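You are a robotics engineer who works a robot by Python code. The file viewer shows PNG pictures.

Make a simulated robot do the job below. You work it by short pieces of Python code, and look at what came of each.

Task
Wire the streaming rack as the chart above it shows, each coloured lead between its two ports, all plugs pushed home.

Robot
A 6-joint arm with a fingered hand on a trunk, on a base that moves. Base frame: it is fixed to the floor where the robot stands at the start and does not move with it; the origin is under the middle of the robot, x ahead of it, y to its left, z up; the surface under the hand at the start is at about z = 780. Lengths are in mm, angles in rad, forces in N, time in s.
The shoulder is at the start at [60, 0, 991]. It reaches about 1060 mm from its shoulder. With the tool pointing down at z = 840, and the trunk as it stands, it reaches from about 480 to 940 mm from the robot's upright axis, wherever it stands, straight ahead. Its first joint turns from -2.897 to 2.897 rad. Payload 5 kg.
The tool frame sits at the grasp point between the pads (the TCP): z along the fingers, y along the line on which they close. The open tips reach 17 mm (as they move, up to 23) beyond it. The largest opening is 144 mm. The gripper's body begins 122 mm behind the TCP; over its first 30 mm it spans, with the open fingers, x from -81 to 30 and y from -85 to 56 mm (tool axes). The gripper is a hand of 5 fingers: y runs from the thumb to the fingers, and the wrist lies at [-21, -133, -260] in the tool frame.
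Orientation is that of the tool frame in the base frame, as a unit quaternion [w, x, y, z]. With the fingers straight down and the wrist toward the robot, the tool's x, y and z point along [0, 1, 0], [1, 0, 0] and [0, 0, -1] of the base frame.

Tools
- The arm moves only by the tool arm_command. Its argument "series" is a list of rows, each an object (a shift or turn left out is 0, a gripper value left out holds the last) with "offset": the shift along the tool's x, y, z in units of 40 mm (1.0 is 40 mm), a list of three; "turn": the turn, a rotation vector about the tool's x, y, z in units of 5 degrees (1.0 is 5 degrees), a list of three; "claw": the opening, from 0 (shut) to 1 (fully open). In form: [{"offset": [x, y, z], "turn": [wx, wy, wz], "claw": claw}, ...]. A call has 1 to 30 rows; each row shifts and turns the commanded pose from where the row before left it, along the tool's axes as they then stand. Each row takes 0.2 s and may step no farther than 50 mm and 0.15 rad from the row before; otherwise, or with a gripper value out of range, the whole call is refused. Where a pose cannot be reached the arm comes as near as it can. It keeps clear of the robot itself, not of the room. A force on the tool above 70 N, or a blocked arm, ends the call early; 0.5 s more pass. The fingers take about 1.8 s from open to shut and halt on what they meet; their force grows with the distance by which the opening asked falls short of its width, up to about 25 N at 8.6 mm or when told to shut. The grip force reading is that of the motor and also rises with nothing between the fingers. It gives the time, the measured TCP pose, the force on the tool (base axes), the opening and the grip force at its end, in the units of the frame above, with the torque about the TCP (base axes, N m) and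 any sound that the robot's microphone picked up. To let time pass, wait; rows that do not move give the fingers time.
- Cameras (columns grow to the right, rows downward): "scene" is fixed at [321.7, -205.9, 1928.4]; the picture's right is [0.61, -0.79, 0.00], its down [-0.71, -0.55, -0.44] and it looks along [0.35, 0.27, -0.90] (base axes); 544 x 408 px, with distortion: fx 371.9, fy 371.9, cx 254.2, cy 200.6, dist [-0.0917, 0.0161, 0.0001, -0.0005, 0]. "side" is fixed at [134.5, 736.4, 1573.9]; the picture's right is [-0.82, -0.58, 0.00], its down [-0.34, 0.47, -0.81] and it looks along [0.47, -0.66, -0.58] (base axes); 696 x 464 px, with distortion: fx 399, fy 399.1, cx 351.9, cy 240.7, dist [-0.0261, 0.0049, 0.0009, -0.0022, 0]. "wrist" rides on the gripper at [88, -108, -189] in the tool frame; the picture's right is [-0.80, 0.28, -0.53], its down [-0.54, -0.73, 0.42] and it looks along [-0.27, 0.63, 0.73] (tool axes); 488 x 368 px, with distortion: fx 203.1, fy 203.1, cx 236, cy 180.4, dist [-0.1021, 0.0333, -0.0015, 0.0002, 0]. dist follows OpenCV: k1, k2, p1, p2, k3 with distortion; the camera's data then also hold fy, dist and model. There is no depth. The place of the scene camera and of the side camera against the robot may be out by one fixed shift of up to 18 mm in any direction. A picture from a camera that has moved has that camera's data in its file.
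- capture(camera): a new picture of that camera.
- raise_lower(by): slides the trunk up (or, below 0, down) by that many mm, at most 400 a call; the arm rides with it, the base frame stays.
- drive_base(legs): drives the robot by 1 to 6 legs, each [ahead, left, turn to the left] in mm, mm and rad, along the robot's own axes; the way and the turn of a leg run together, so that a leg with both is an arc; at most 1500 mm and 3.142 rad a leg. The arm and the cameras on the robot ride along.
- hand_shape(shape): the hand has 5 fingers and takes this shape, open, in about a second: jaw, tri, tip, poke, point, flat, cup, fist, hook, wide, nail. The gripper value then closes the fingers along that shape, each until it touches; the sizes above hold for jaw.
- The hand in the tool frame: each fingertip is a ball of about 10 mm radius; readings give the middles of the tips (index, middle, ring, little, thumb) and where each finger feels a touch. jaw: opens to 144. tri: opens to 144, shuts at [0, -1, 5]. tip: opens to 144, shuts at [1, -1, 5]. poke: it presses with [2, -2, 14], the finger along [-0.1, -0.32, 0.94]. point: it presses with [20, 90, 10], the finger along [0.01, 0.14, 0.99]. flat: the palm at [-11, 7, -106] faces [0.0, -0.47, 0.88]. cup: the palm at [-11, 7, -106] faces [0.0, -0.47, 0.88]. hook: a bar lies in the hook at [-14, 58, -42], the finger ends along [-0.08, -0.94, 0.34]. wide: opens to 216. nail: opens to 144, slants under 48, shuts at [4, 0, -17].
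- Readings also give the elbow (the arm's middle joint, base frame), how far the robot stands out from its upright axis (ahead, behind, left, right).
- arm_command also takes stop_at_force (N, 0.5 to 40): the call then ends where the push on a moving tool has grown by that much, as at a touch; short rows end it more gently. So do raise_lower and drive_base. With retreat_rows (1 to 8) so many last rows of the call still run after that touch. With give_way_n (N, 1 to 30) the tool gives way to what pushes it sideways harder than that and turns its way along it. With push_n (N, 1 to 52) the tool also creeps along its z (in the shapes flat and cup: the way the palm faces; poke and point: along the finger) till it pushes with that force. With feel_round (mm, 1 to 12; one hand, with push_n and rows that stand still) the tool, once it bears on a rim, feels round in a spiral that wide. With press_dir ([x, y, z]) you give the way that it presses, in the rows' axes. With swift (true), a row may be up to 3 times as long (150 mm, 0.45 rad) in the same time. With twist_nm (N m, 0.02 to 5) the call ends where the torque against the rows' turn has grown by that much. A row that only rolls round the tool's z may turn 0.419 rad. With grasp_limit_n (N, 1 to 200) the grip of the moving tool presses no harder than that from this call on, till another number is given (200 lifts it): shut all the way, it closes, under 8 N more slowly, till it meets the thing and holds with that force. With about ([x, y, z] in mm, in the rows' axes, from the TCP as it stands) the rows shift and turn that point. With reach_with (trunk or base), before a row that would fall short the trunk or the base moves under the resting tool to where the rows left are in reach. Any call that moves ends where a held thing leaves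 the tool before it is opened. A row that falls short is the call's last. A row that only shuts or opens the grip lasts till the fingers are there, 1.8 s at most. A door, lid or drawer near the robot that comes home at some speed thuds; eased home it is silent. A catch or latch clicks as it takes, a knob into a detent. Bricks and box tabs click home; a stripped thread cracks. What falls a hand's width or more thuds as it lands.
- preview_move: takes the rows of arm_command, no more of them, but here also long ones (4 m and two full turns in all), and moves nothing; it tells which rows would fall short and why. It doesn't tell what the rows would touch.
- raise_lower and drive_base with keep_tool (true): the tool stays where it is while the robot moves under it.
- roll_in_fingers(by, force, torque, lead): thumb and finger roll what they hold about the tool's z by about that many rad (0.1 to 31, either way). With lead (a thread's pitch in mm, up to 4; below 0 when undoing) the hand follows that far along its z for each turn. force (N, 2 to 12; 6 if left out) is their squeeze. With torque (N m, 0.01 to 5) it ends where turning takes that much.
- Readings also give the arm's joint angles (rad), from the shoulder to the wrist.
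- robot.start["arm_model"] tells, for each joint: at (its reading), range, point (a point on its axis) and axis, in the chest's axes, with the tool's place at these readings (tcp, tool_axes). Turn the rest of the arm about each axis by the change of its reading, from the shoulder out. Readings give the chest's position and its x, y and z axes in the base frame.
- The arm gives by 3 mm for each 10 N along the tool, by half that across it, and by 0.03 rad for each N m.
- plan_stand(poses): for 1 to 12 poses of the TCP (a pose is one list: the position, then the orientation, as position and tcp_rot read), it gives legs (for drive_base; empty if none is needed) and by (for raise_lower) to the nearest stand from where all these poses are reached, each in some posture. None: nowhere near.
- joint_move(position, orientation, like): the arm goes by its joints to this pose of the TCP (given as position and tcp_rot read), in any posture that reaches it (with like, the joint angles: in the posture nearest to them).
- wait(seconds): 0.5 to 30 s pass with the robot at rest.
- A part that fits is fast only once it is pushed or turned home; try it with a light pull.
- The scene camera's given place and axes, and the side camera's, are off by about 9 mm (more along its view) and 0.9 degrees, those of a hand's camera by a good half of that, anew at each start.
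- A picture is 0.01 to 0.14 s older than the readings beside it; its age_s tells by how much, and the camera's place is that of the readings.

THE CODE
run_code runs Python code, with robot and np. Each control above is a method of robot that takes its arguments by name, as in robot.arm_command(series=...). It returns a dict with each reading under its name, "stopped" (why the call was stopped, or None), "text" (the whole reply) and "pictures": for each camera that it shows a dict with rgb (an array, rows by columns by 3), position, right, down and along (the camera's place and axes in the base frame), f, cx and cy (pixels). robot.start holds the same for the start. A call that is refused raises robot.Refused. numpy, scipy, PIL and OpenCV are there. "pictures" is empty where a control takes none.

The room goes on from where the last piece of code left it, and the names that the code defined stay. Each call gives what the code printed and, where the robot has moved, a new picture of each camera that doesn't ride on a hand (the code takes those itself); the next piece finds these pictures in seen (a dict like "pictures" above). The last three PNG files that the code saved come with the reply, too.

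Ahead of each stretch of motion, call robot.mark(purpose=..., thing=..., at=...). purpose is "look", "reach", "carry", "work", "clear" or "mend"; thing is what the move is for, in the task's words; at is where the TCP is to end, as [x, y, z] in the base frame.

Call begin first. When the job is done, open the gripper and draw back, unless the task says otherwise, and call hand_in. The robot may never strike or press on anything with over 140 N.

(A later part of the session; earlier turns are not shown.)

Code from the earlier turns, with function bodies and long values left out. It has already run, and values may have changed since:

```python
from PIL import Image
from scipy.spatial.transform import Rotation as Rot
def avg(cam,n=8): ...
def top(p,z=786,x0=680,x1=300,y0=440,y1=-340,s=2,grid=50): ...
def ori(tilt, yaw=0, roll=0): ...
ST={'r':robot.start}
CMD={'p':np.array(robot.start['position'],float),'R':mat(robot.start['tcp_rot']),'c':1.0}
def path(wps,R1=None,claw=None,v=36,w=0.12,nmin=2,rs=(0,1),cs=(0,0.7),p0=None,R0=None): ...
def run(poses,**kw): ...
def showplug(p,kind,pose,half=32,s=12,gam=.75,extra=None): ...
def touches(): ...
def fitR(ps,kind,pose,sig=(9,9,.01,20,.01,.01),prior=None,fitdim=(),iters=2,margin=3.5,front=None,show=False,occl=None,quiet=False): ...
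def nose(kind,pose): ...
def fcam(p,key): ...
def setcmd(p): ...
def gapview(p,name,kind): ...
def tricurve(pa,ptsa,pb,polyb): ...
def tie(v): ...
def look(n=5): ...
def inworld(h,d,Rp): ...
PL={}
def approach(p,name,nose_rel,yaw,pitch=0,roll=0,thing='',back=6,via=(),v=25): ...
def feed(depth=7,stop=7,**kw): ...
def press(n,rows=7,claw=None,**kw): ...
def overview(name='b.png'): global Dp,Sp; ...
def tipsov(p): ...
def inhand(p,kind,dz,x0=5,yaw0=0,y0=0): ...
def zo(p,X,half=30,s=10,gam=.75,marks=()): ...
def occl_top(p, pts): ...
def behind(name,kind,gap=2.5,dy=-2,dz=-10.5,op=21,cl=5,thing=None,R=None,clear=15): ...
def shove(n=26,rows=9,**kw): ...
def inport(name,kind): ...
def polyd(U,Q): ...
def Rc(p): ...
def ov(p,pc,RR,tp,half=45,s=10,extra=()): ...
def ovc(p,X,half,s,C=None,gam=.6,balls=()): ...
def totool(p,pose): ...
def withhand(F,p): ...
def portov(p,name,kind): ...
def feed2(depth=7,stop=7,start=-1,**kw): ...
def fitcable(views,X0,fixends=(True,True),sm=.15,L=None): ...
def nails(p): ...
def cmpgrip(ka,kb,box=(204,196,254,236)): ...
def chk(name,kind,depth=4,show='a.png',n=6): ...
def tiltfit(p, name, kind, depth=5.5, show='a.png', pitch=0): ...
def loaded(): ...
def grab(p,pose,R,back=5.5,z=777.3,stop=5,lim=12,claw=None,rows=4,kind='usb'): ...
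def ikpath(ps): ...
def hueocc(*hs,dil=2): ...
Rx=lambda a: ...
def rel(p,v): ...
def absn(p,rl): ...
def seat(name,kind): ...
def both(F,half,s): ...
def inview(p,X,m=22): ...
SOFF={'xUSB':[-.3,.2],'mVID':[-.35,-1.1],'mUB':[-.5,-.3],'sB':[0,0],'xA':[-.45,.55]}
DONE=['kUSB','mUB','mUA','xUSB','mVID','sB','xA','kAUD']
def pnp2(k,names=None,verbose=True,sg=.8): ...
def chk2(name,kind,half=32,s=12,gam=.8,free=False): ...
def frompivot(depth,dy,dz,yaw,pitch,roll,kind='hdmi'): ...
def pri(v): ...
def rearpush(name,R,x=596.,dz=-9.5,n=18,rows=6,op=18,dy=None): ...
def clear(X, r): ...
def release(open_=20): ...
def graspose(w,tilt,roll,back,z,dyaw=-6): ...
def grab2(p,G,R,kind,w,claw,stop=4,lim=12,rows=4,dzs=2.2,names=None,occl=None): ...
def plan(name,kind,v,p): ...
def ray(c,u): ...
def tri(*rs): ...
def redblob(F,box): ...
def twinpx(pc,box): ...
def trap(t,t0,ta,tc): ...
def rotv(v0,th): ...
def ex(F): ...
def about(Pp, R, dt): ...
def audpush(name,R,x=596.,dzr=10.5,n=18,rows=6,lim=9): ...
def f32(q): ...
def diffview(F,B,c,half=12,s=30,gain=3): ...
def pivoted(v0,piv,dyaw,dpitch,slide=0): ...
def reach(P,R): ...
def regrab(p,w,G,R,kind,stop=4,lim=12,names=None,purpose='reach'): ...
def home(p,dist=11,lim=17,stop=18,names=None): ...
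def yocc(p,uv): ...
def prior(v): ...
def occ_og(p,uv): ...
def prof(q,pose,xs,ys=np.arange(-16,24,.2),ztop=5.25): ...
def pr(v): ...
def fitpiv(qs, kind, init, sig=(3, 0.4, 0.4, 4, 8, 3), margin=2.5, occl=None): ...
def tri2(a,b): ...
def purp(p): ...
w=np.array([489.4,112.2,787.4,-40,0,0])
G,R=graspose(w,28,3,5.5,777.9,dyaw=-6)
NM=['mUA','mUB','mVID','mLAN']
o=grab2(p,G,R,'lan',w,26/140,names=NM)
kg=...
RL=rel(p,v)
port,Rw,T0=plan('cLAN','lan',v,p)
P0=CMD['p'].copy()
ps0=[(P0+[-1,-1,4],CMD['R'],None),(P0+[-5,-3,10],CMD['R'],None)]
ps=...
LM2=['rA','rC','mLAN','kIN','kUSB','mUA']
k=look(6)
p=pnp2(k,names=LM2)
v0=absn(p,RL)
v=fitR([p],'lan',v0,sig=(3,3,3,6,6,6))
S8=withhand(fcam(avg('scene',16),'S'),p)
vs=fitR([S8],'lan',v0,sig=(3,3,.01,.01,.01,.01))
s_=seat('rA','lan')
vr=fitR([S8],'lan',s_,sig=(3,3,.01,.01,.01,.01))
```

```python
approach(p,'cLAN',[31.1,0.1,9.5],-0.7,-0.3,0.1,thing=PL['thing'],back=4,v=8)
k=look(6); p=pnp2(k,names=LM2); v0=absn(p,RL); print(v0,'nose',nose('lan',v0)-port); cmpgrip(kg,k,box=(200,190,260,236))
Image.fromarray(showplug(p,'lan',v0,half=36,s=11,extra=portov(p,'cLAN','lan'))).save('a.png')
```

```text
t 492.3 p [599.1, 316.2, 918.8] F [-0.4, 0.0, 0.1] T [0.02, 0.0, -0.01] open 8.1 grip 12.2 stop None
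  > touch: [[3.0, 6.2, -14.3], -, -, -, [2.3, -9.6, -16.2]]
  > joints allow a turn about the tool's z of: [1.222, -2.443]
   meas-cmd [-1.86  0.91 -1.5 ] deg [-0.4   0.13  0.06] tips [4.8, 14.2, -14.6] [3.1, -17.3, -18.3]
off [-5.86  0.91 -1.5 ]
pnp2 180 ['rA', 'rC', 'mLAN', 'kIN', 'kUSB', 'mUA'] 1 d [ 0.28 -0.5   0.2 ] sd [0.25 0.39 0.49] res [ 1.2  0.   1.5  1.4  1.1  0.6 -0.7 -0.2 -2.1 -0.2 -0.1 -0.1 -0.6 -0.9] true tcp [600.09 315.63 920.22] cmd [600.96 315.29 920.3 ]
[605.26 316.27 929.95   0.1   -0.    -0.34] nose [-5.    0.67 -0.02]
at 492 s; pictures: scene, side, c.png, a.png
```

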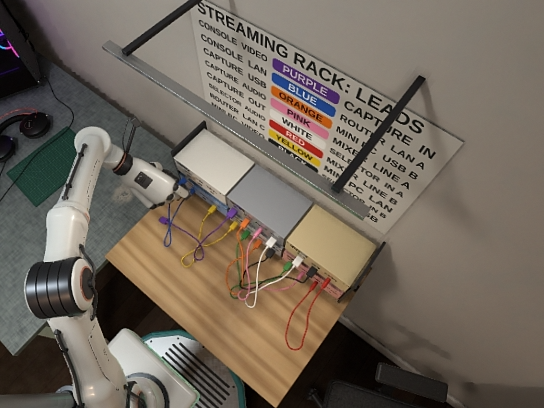

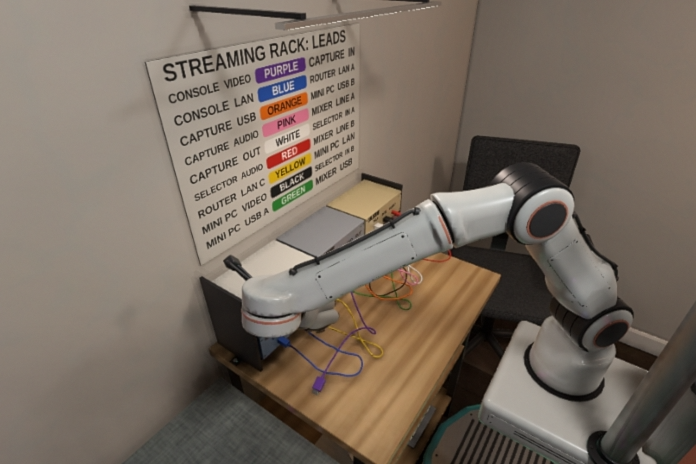

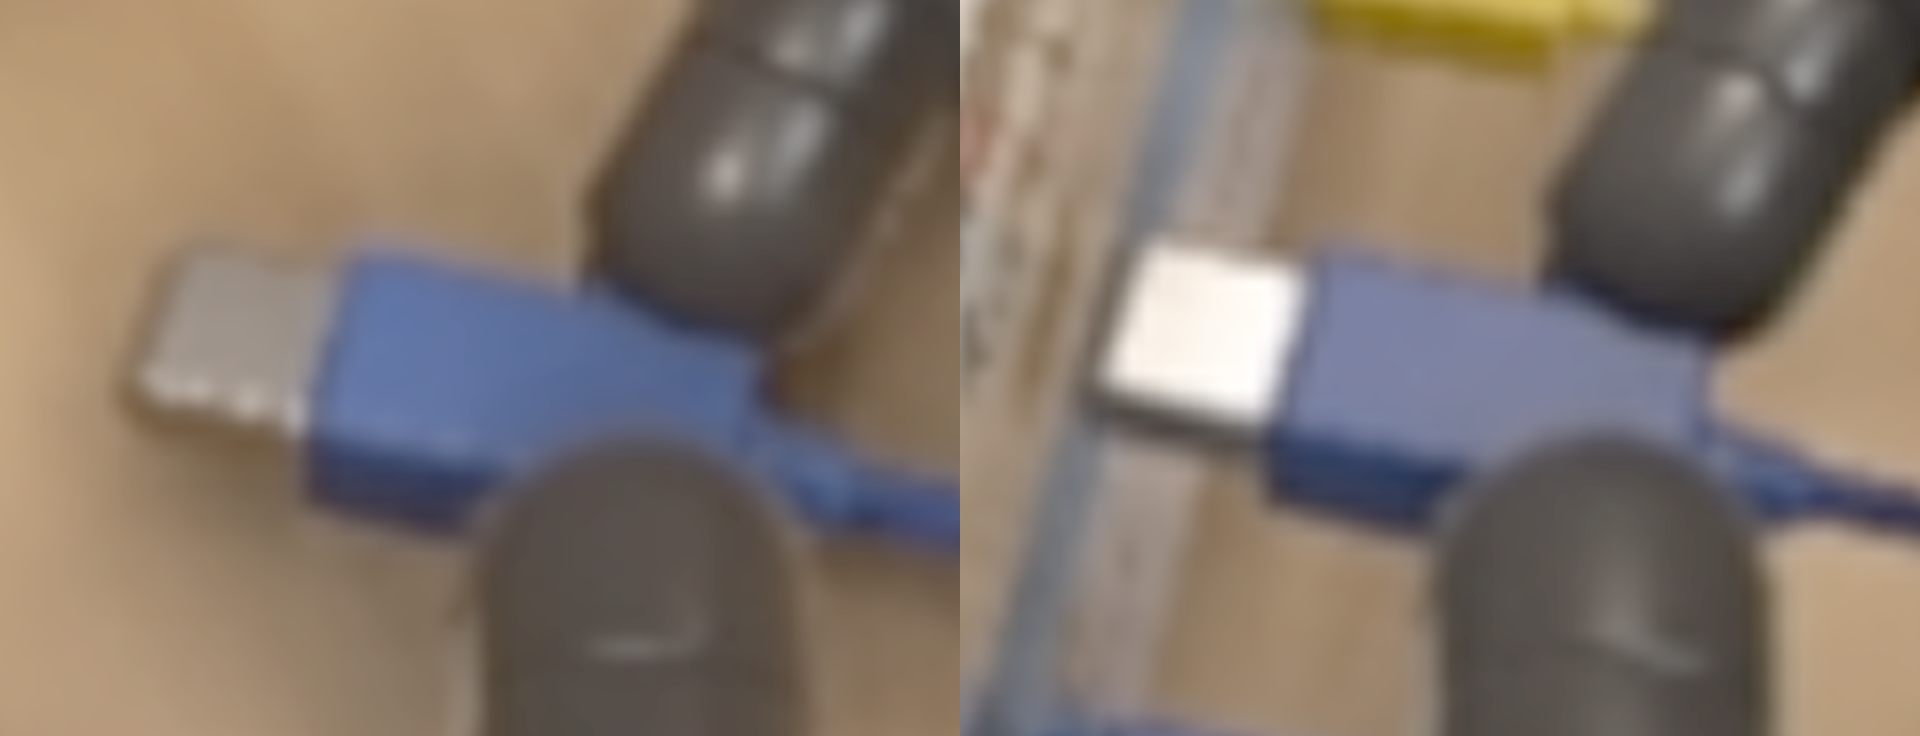

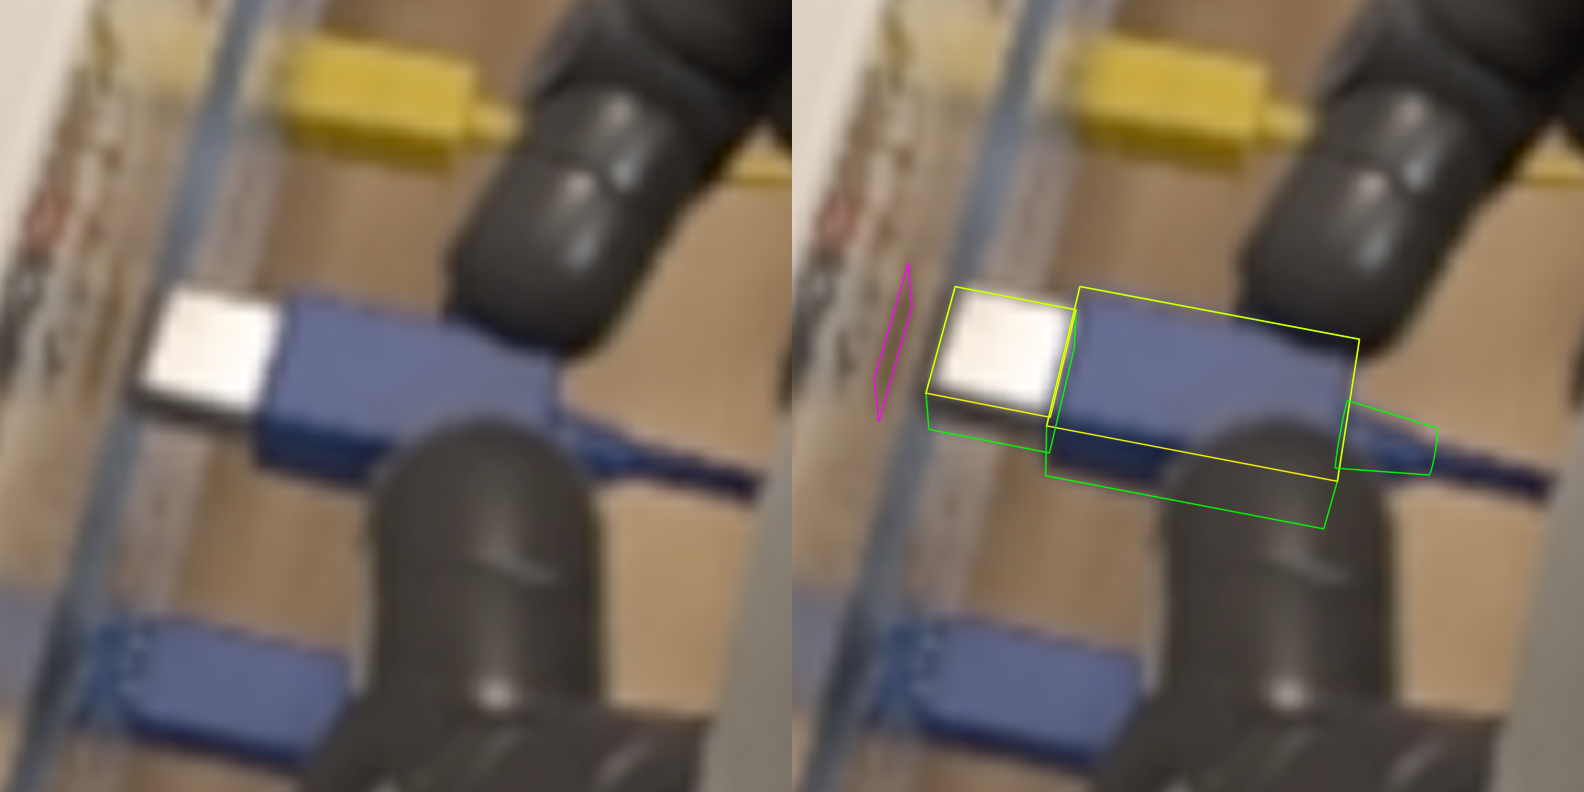

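```python
PL['T0']=PL['T0']+[0.6,-0.5,0]
r=feed2(8,5,start=-2)
k=look(6); p=pnp2(k,names=LM2); v0=absn(p,RL); print(v0,'nose',nose('lan',v0)-port); cmpgrip(kg,k,box=(200,190,260,236))
Image.fromarray(showplug(p,'lan',v0,half=36,s=11,extra=portov(p,'cLAN','lan'))).save('a.png')
```

```text
t 494.0 p [610.8, 316.0, 920.9] F [-3.4, 0.4, 0.3] T [-0.03, -0.03, 0.0] open 8.2 grip 11.8 stop None
  > touch: [[3.2, 6.9, -13.9], -, -, -, [2.7, -9.2, -15.0]]
  > joints allow a turn about the tool's z of: [1.222, -2.443]
   meas-cmd [-2.76  1.21  0.6 ] deg [-0.28 -0.13 -0.03] tips [4.8, 14.2, -14.6] [1.9, -16.8, -18.2]
touch world [[606.1, 309.0, 934.3], None, None, None, [607.3, 325.0, 935.9]]
depth [5.24 1.21 0.6 ]
pnp2 181 ['rC', 'mLAN', 'kIN', 'kUSB', 'mUA'] 0 d [ 1.16 -0.17  1.37] sd [0.38 0.73 0.7 ] res [ 0.9  1.4  0.2 -0.3 -0.5 -0.6 -1.7 -0.4 -0.1 -0.3] true tcp [611.19 315.13 921.21] cmd [613.56 314.79 920.3 ]
[616.35 315.75 930.94   0.01   0.01  -0.26] nose [6.09 0.11 0.98]
at 494 s; pictures: scene, side, c.png, a.png
```

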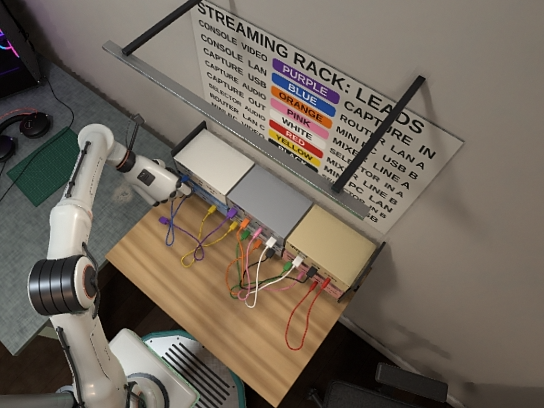

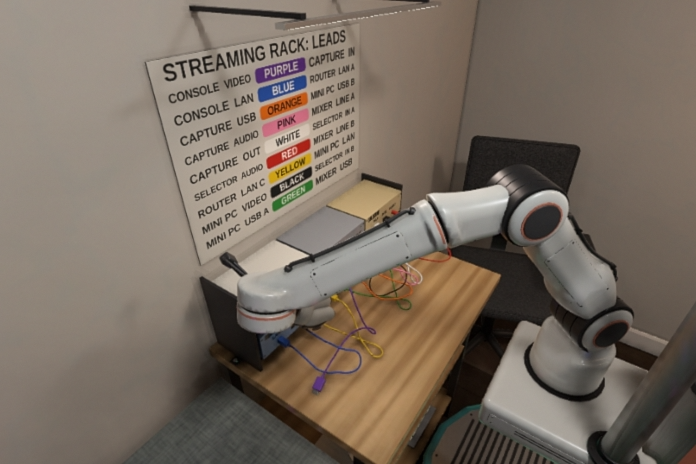

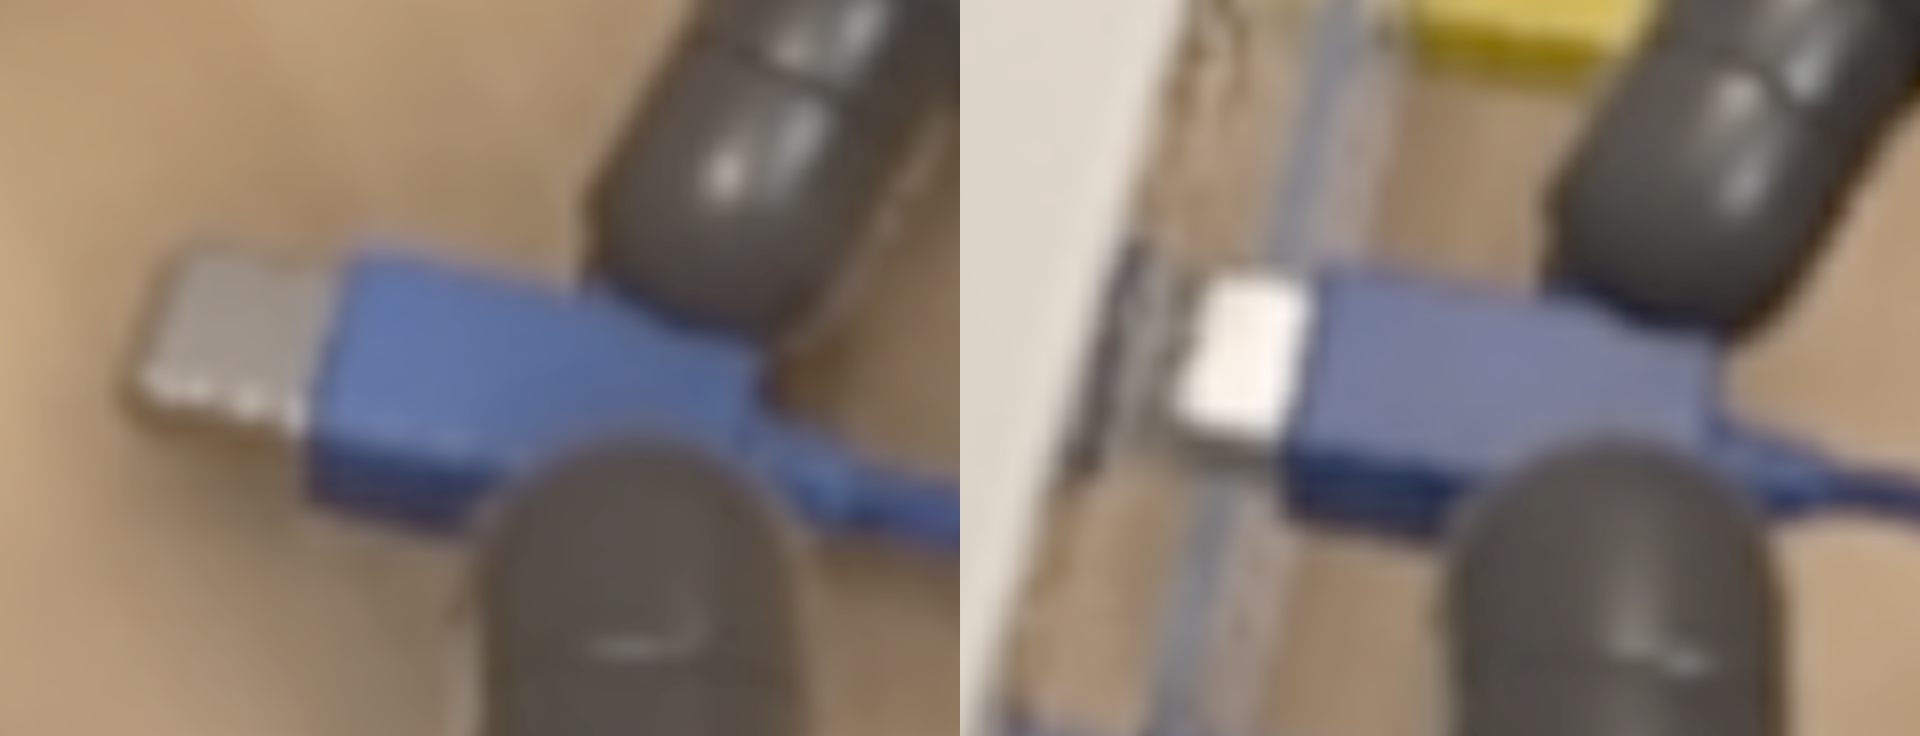

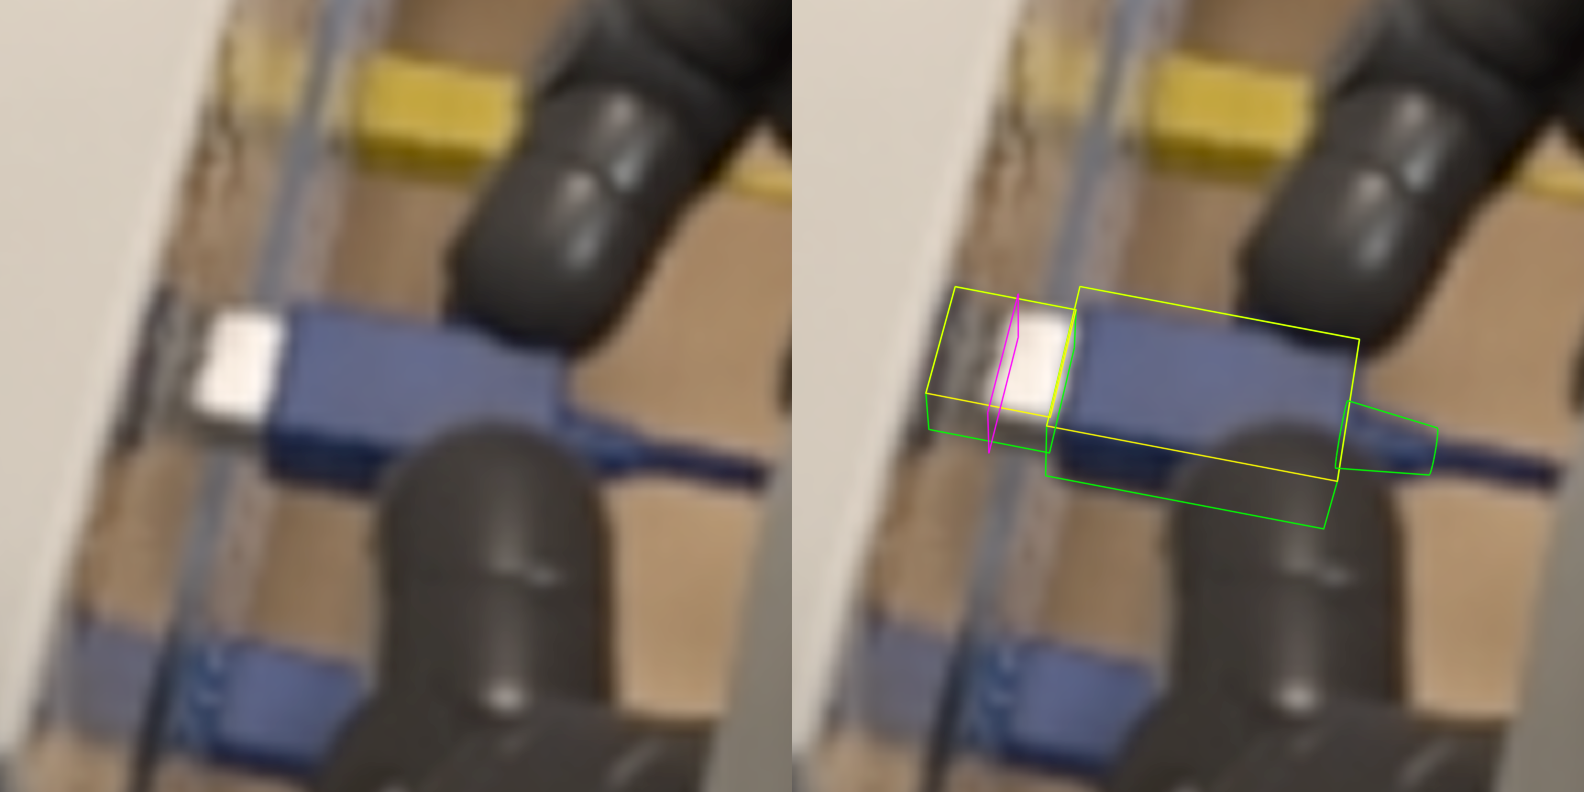

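```python
p2=dict(p); p2['tcp']=np.array([611.0,315.6,920.5])
k,p,r=home(p2,12.5,names=LM2); print(r['text'].split('\n')[-1])
Image.fromarray(np.hstack([gapview(p,'cLAN','lan'),gapview(p,'rA','lan')])).save('a.png')
```

```text
t 496.1 p [619.3, 314.9, 922.0] F [-12.9, 0.3, 1.0] T [0.01, -0.17, -0.02] open 8.7 grip 17.6 stop None
  > touch: [[1.4, 7.0, -12.0], -, -, -, [1.4, -8.2, -14.9]]
  > joints allow a turn about the tool's z of: [1.222, -2.269]
  > heard: snap
   meas-cmd [-4.2 -0.7  1.5] deg [ 0.03 -0.13 -0.13] tips [4.0, 13.4, -15.3] [0.7, -15.6, -19.1]
touch world [[613.9, 308.0, 932.9], None, None, None, [614.6, 323.1, 936.2]]
pnp2 182 ['mLAN', 'kIN', 'kUSB', 'mUA'] 0 d [ 1.66 -0.34  0.82] sd [0.37 0.77 0.67] res [-0.3  0.3  0.2 -0.4 -0.7 -0.4  0.1 -0.1] true tcp [619.99 314.95 921.47] cmd [623.5 315.6 920.5]
heard: snap
at 496 s; pictures: scene, side, c.png, a.png
```

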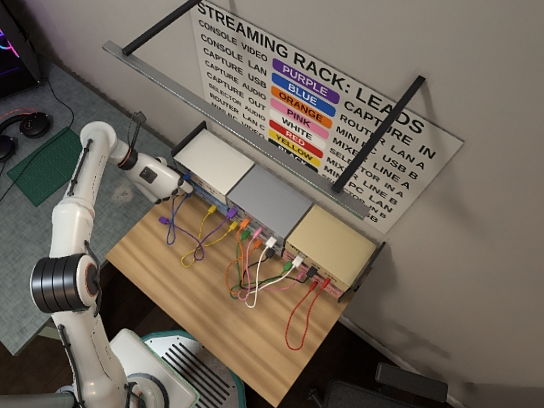

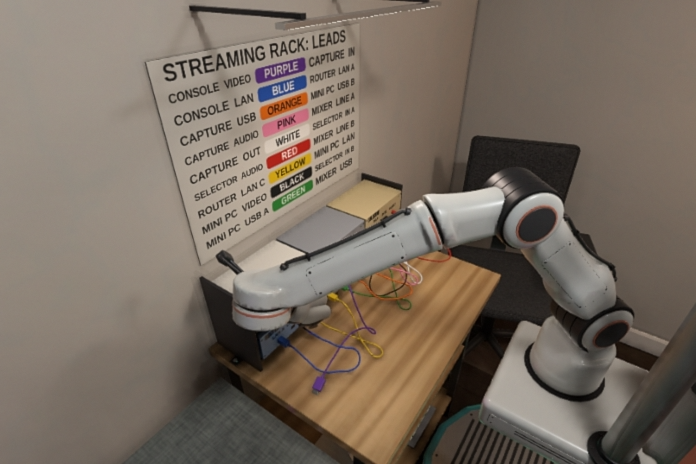

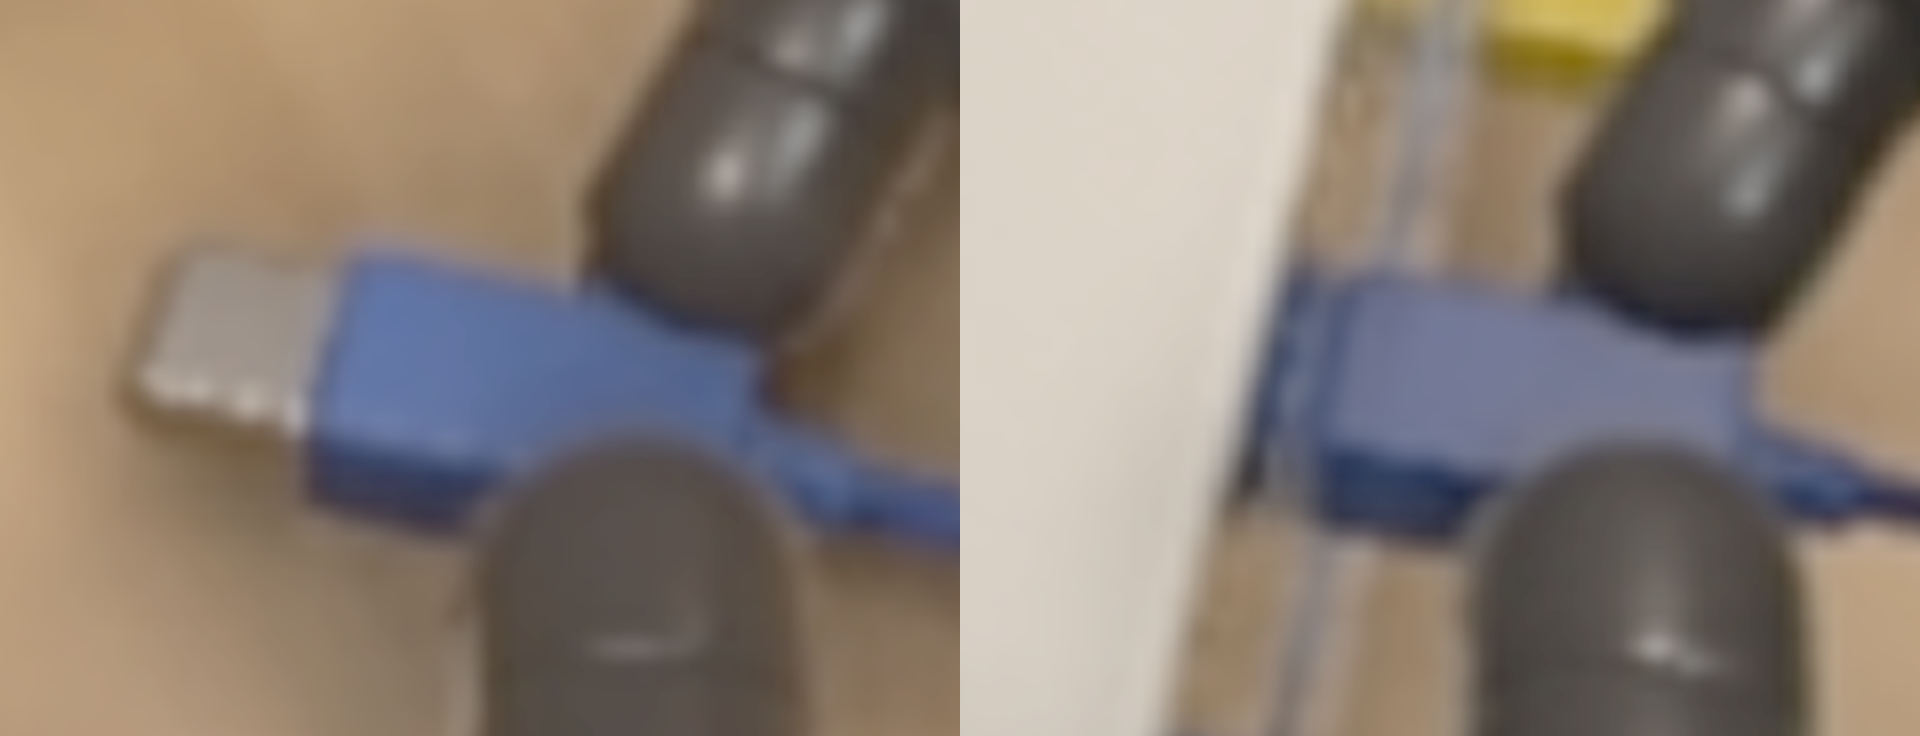

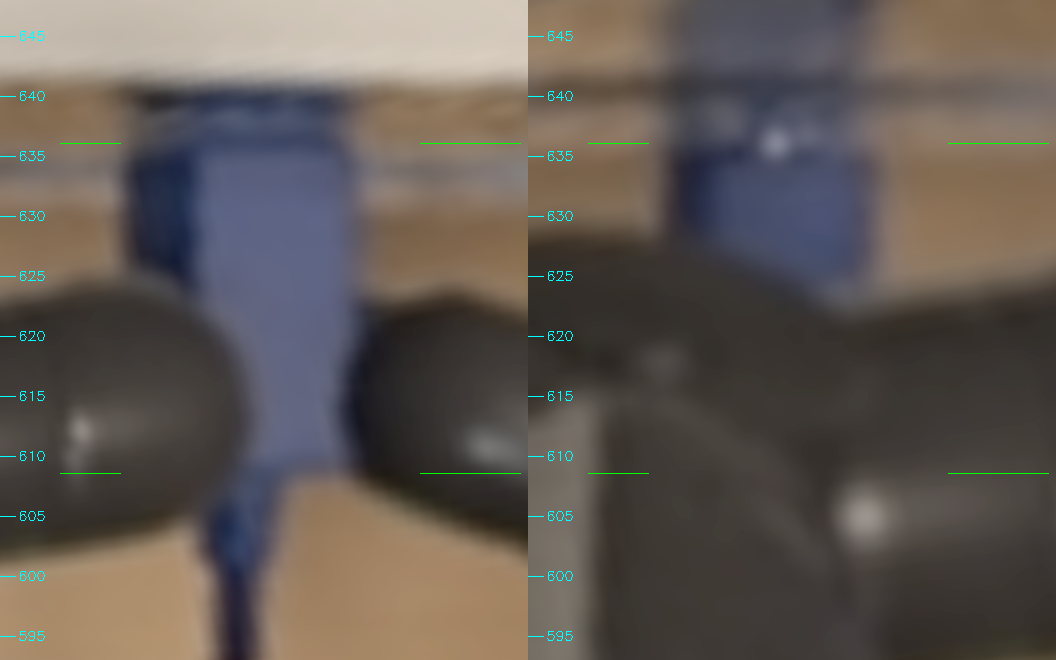

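```python
DONE.append('cLAN'); SOFF['cLAN']=[-.4,0]
D8=withhand(fcam(avg('side',16),'D'),p); S8=withhand(fcam(avg('scene',16),'S'),p)
Image.fromarray(np.hstack([top(D8,z=786,x0=640,x1=410,y0=400,y1=100,s=3,grid=20),top(S8,z=786,x0=640,x1=410,y0=400,y1=100,s=3,grid=20)])).save('b.png')
Image.fromarray(np.array(Image.fromarray(p['rgb']).resize((1464,1104),Image.LANCZOS))).save('c.png')
wp=fitR([D8],'hdmi',[503,333,786.9,104,0,0]); wp2=fitR([S8],'hdmi',wp)
Image.fromarray(np.vstack([showplug(D8,'hdmi',wp,half=20,s=16),showplug(S8,'hdmi',wp,half=20,s=16)])).save('a.png')
```

```text
hdmi pose [505.17 333.3  786.9  105.59  -0.     0.  ] sd [0.08 0.1  0.01 0.26 0.01 0.01] rms 0.88 {}
hdmi pose [504.65 332.14 786.9  106.44  -0.    -0.  ] sd [0.16 0.21 0.01 0.56 0.01 0.01] rms 1.62 {}
at 496 s; pictures: b.png, c.png, a.png
```

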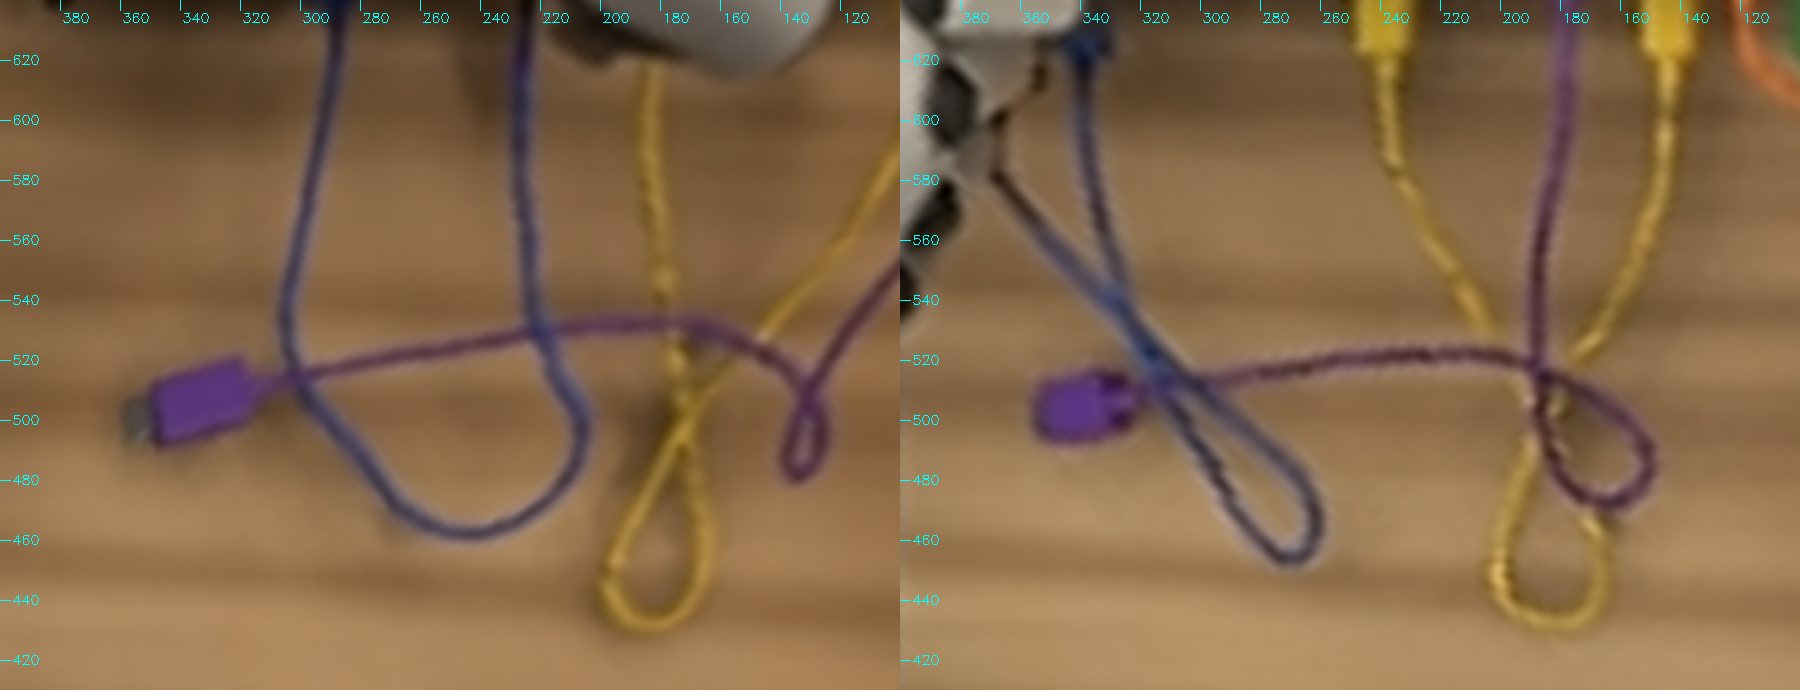

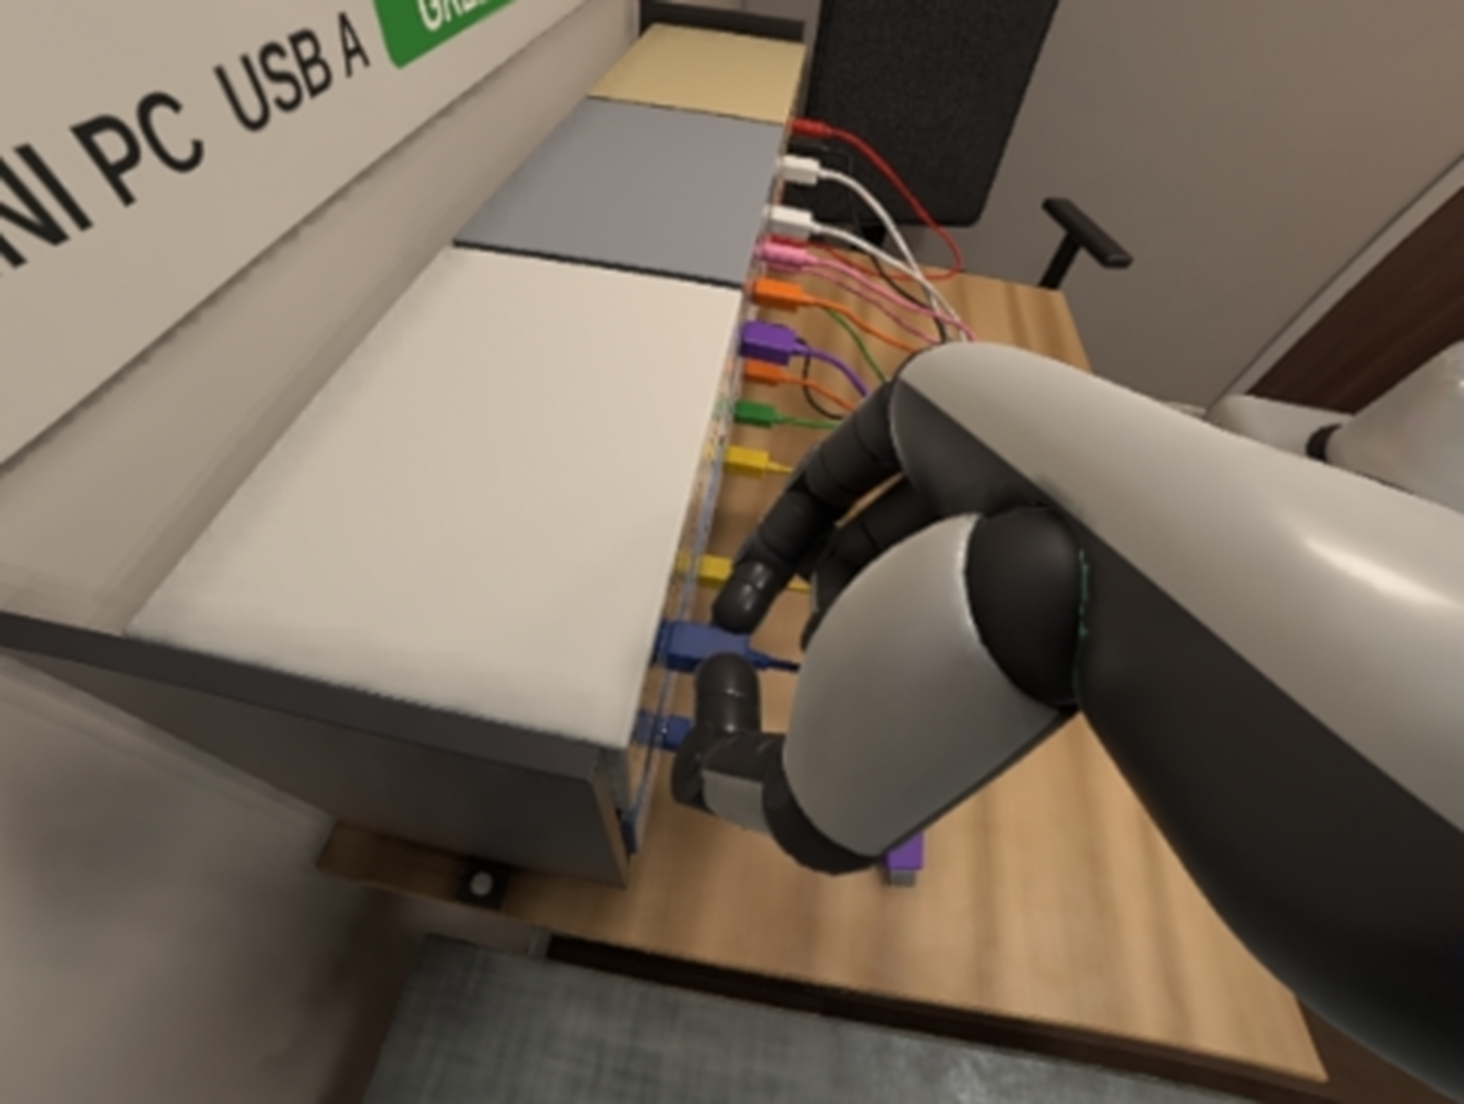

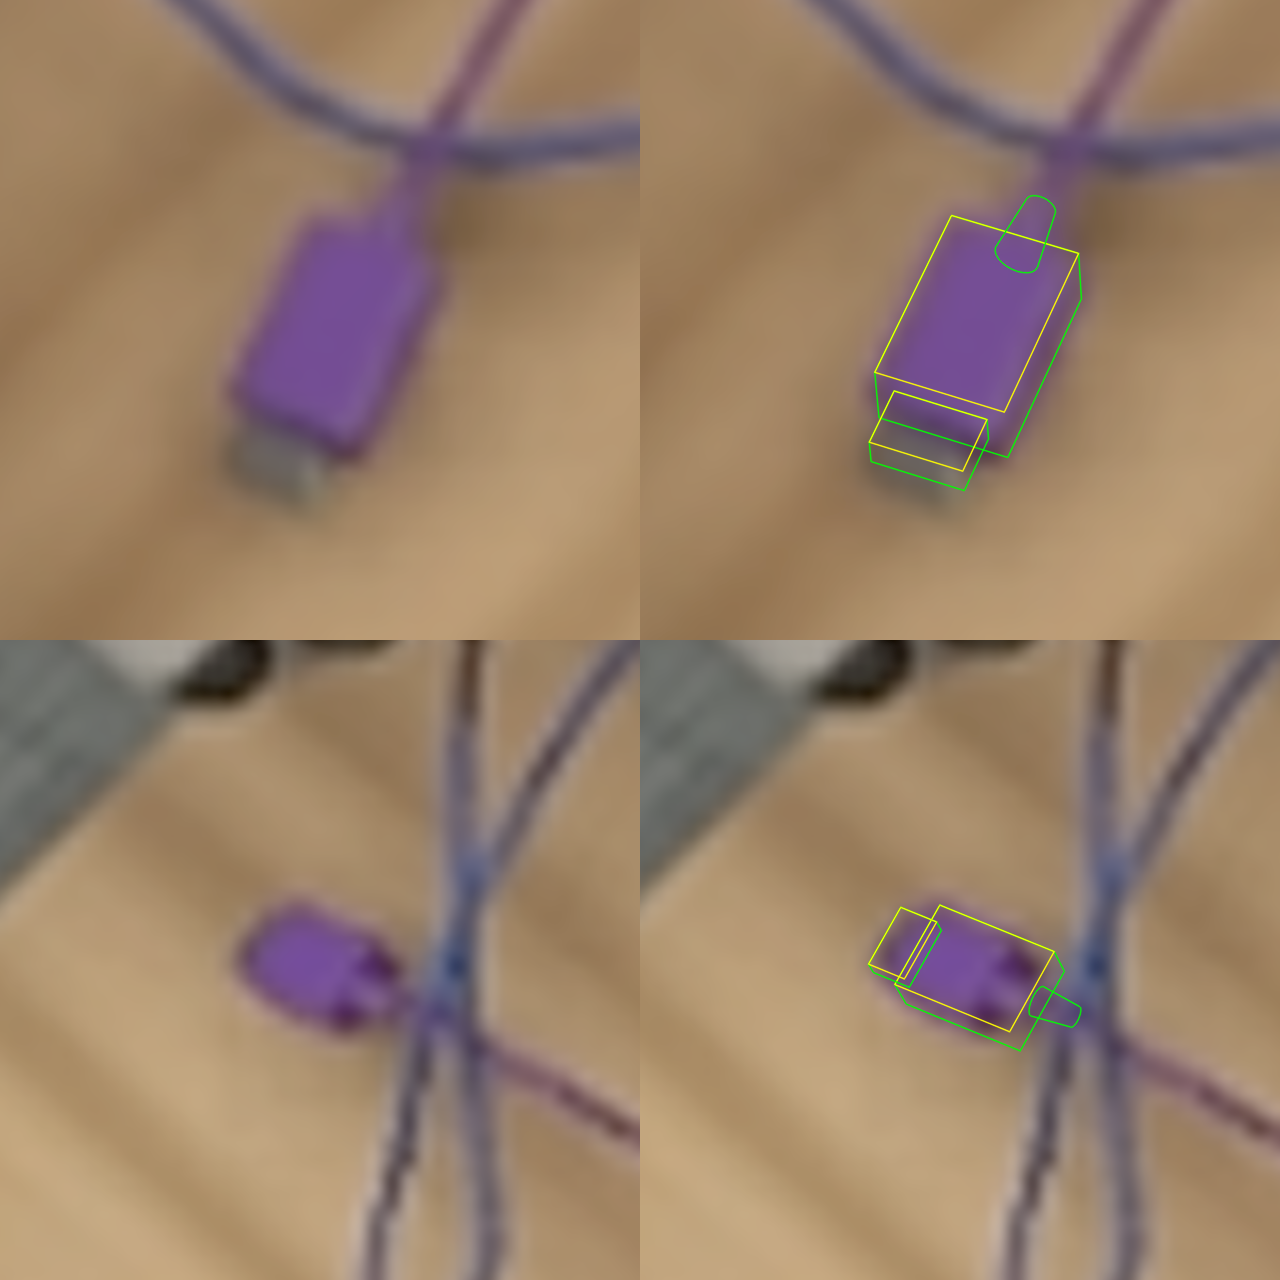

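```python
wp=fitR([D8,S8],'hdmi',[505,333,790,105,-15,0],sig=(9,9,6,20,20,15),occl=None)
Image.fromarray(np.vstack([showplug(D8,'hdmi',wp,half=20,s=16),showplug(S8,'hdmi',wp,half=20,s=16)])).save('a.png')
def curve3(sp,dp):
    # match scene polyline points to side polyline by epipolar distance
    dp=np.array(dp,float); t=np.linspace(0,len(dp)-1,400); D=np.c_[np.interp(t,np.arange(len(dp)),dp[:,0]),np.interp(t,np.arange(len(dp)),dp[:,1])]
    for s in sp:
        o=[tri2(s,d) for d in D]; i=np.argmin([x[1] for x in o]); print(s,'->',o[i][0],round(o[i][1],1))
print('blue lower'); curve3([[600,338],[560,331],[540,326],[510,313],[490,300],[470,288],[456,278]],[[630,288],[590,295],[560,301],[535,305],[515,302],[495,286],[475,272],[465,258],[462,245]])
print('blue upper'); curve3([[580,367],[560,348],[540,329],[510,299],[490,275],[475,263],[462,261]],[[630,225],[590,226],[550,224],[528,220],[510,210],[497,205],[480,210],[467,228],[462,245]])
print('purple'); curve3([[509,318],[512,300],[516,280],[519,260],[521,240],[522,220],[520,195],[510,172],[490,151]],[[510,318],[514,301],[519,280],[523,260],[527,235],[531,210],[532,180],[527,155],[515,137],[500,126],[485,128]])
```

```text
hdmi pose [504.52 333.99 787.62 101.63 -14.08   4.05] sd [0.11 0.12 0.23 0.38 0.87 1.03] rms 1.17 {}
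blue lower
[600, 338] -> [588.4  316.74 831.3 ] 0.3
[560, 331] -> [553.2  316.62 817.12] 0.0
[540, 326] -> [535.45 315.71 808.44] 0.1
[510, 313] -> [507.85 307.65 797.92] 0.1
[490, 300] -> [487.79 293.85 800.14] 0.0
[470, 288] -> [467.86 281.33 801.78] 0.1
[456, 278] -> [452.78 267.49 811.3 ] 0.0
blue upper
[580, 367] -> [551.13 306.54 908.54] 0.1
[560, 348] -> [536.67 296.92 893.18] 0.1
[540, 329] -> [521.55 286.57 878.29] 0.2
[510, 299] -> [497.69 268.39 856.56] 0.0
[490, 275] -> [480.66 250.46 845.44] 0.0
[475, 263] -> [467.58 242.23 837.63] 0.0
[462, 261] -> [456.71 244.93 826.15] 0.0
purple
[509, 318] -> [506.74 312.13 799.04] 0.0
[512, 300] -> [507.31 288.45 812.57] 0.0
[516, 280] -> [511.55 269.69 810.71] 0.0
[519, 260] -> [514.32 249.72 811.72] 0.0
[521, 240] -> [515.23 228.08 817.16] 0.1
[522, 220] -> [516.47 209.11 815.86] 0.0
[520, 195] -> [515.02 185.6  813.49] 0.1
[510, 172] -> [505.3  163.31 812.98] 0.0
[490, 151] -> [486.5  144.18 808.47] 0.1
at 496 s; pictures: a.png
```

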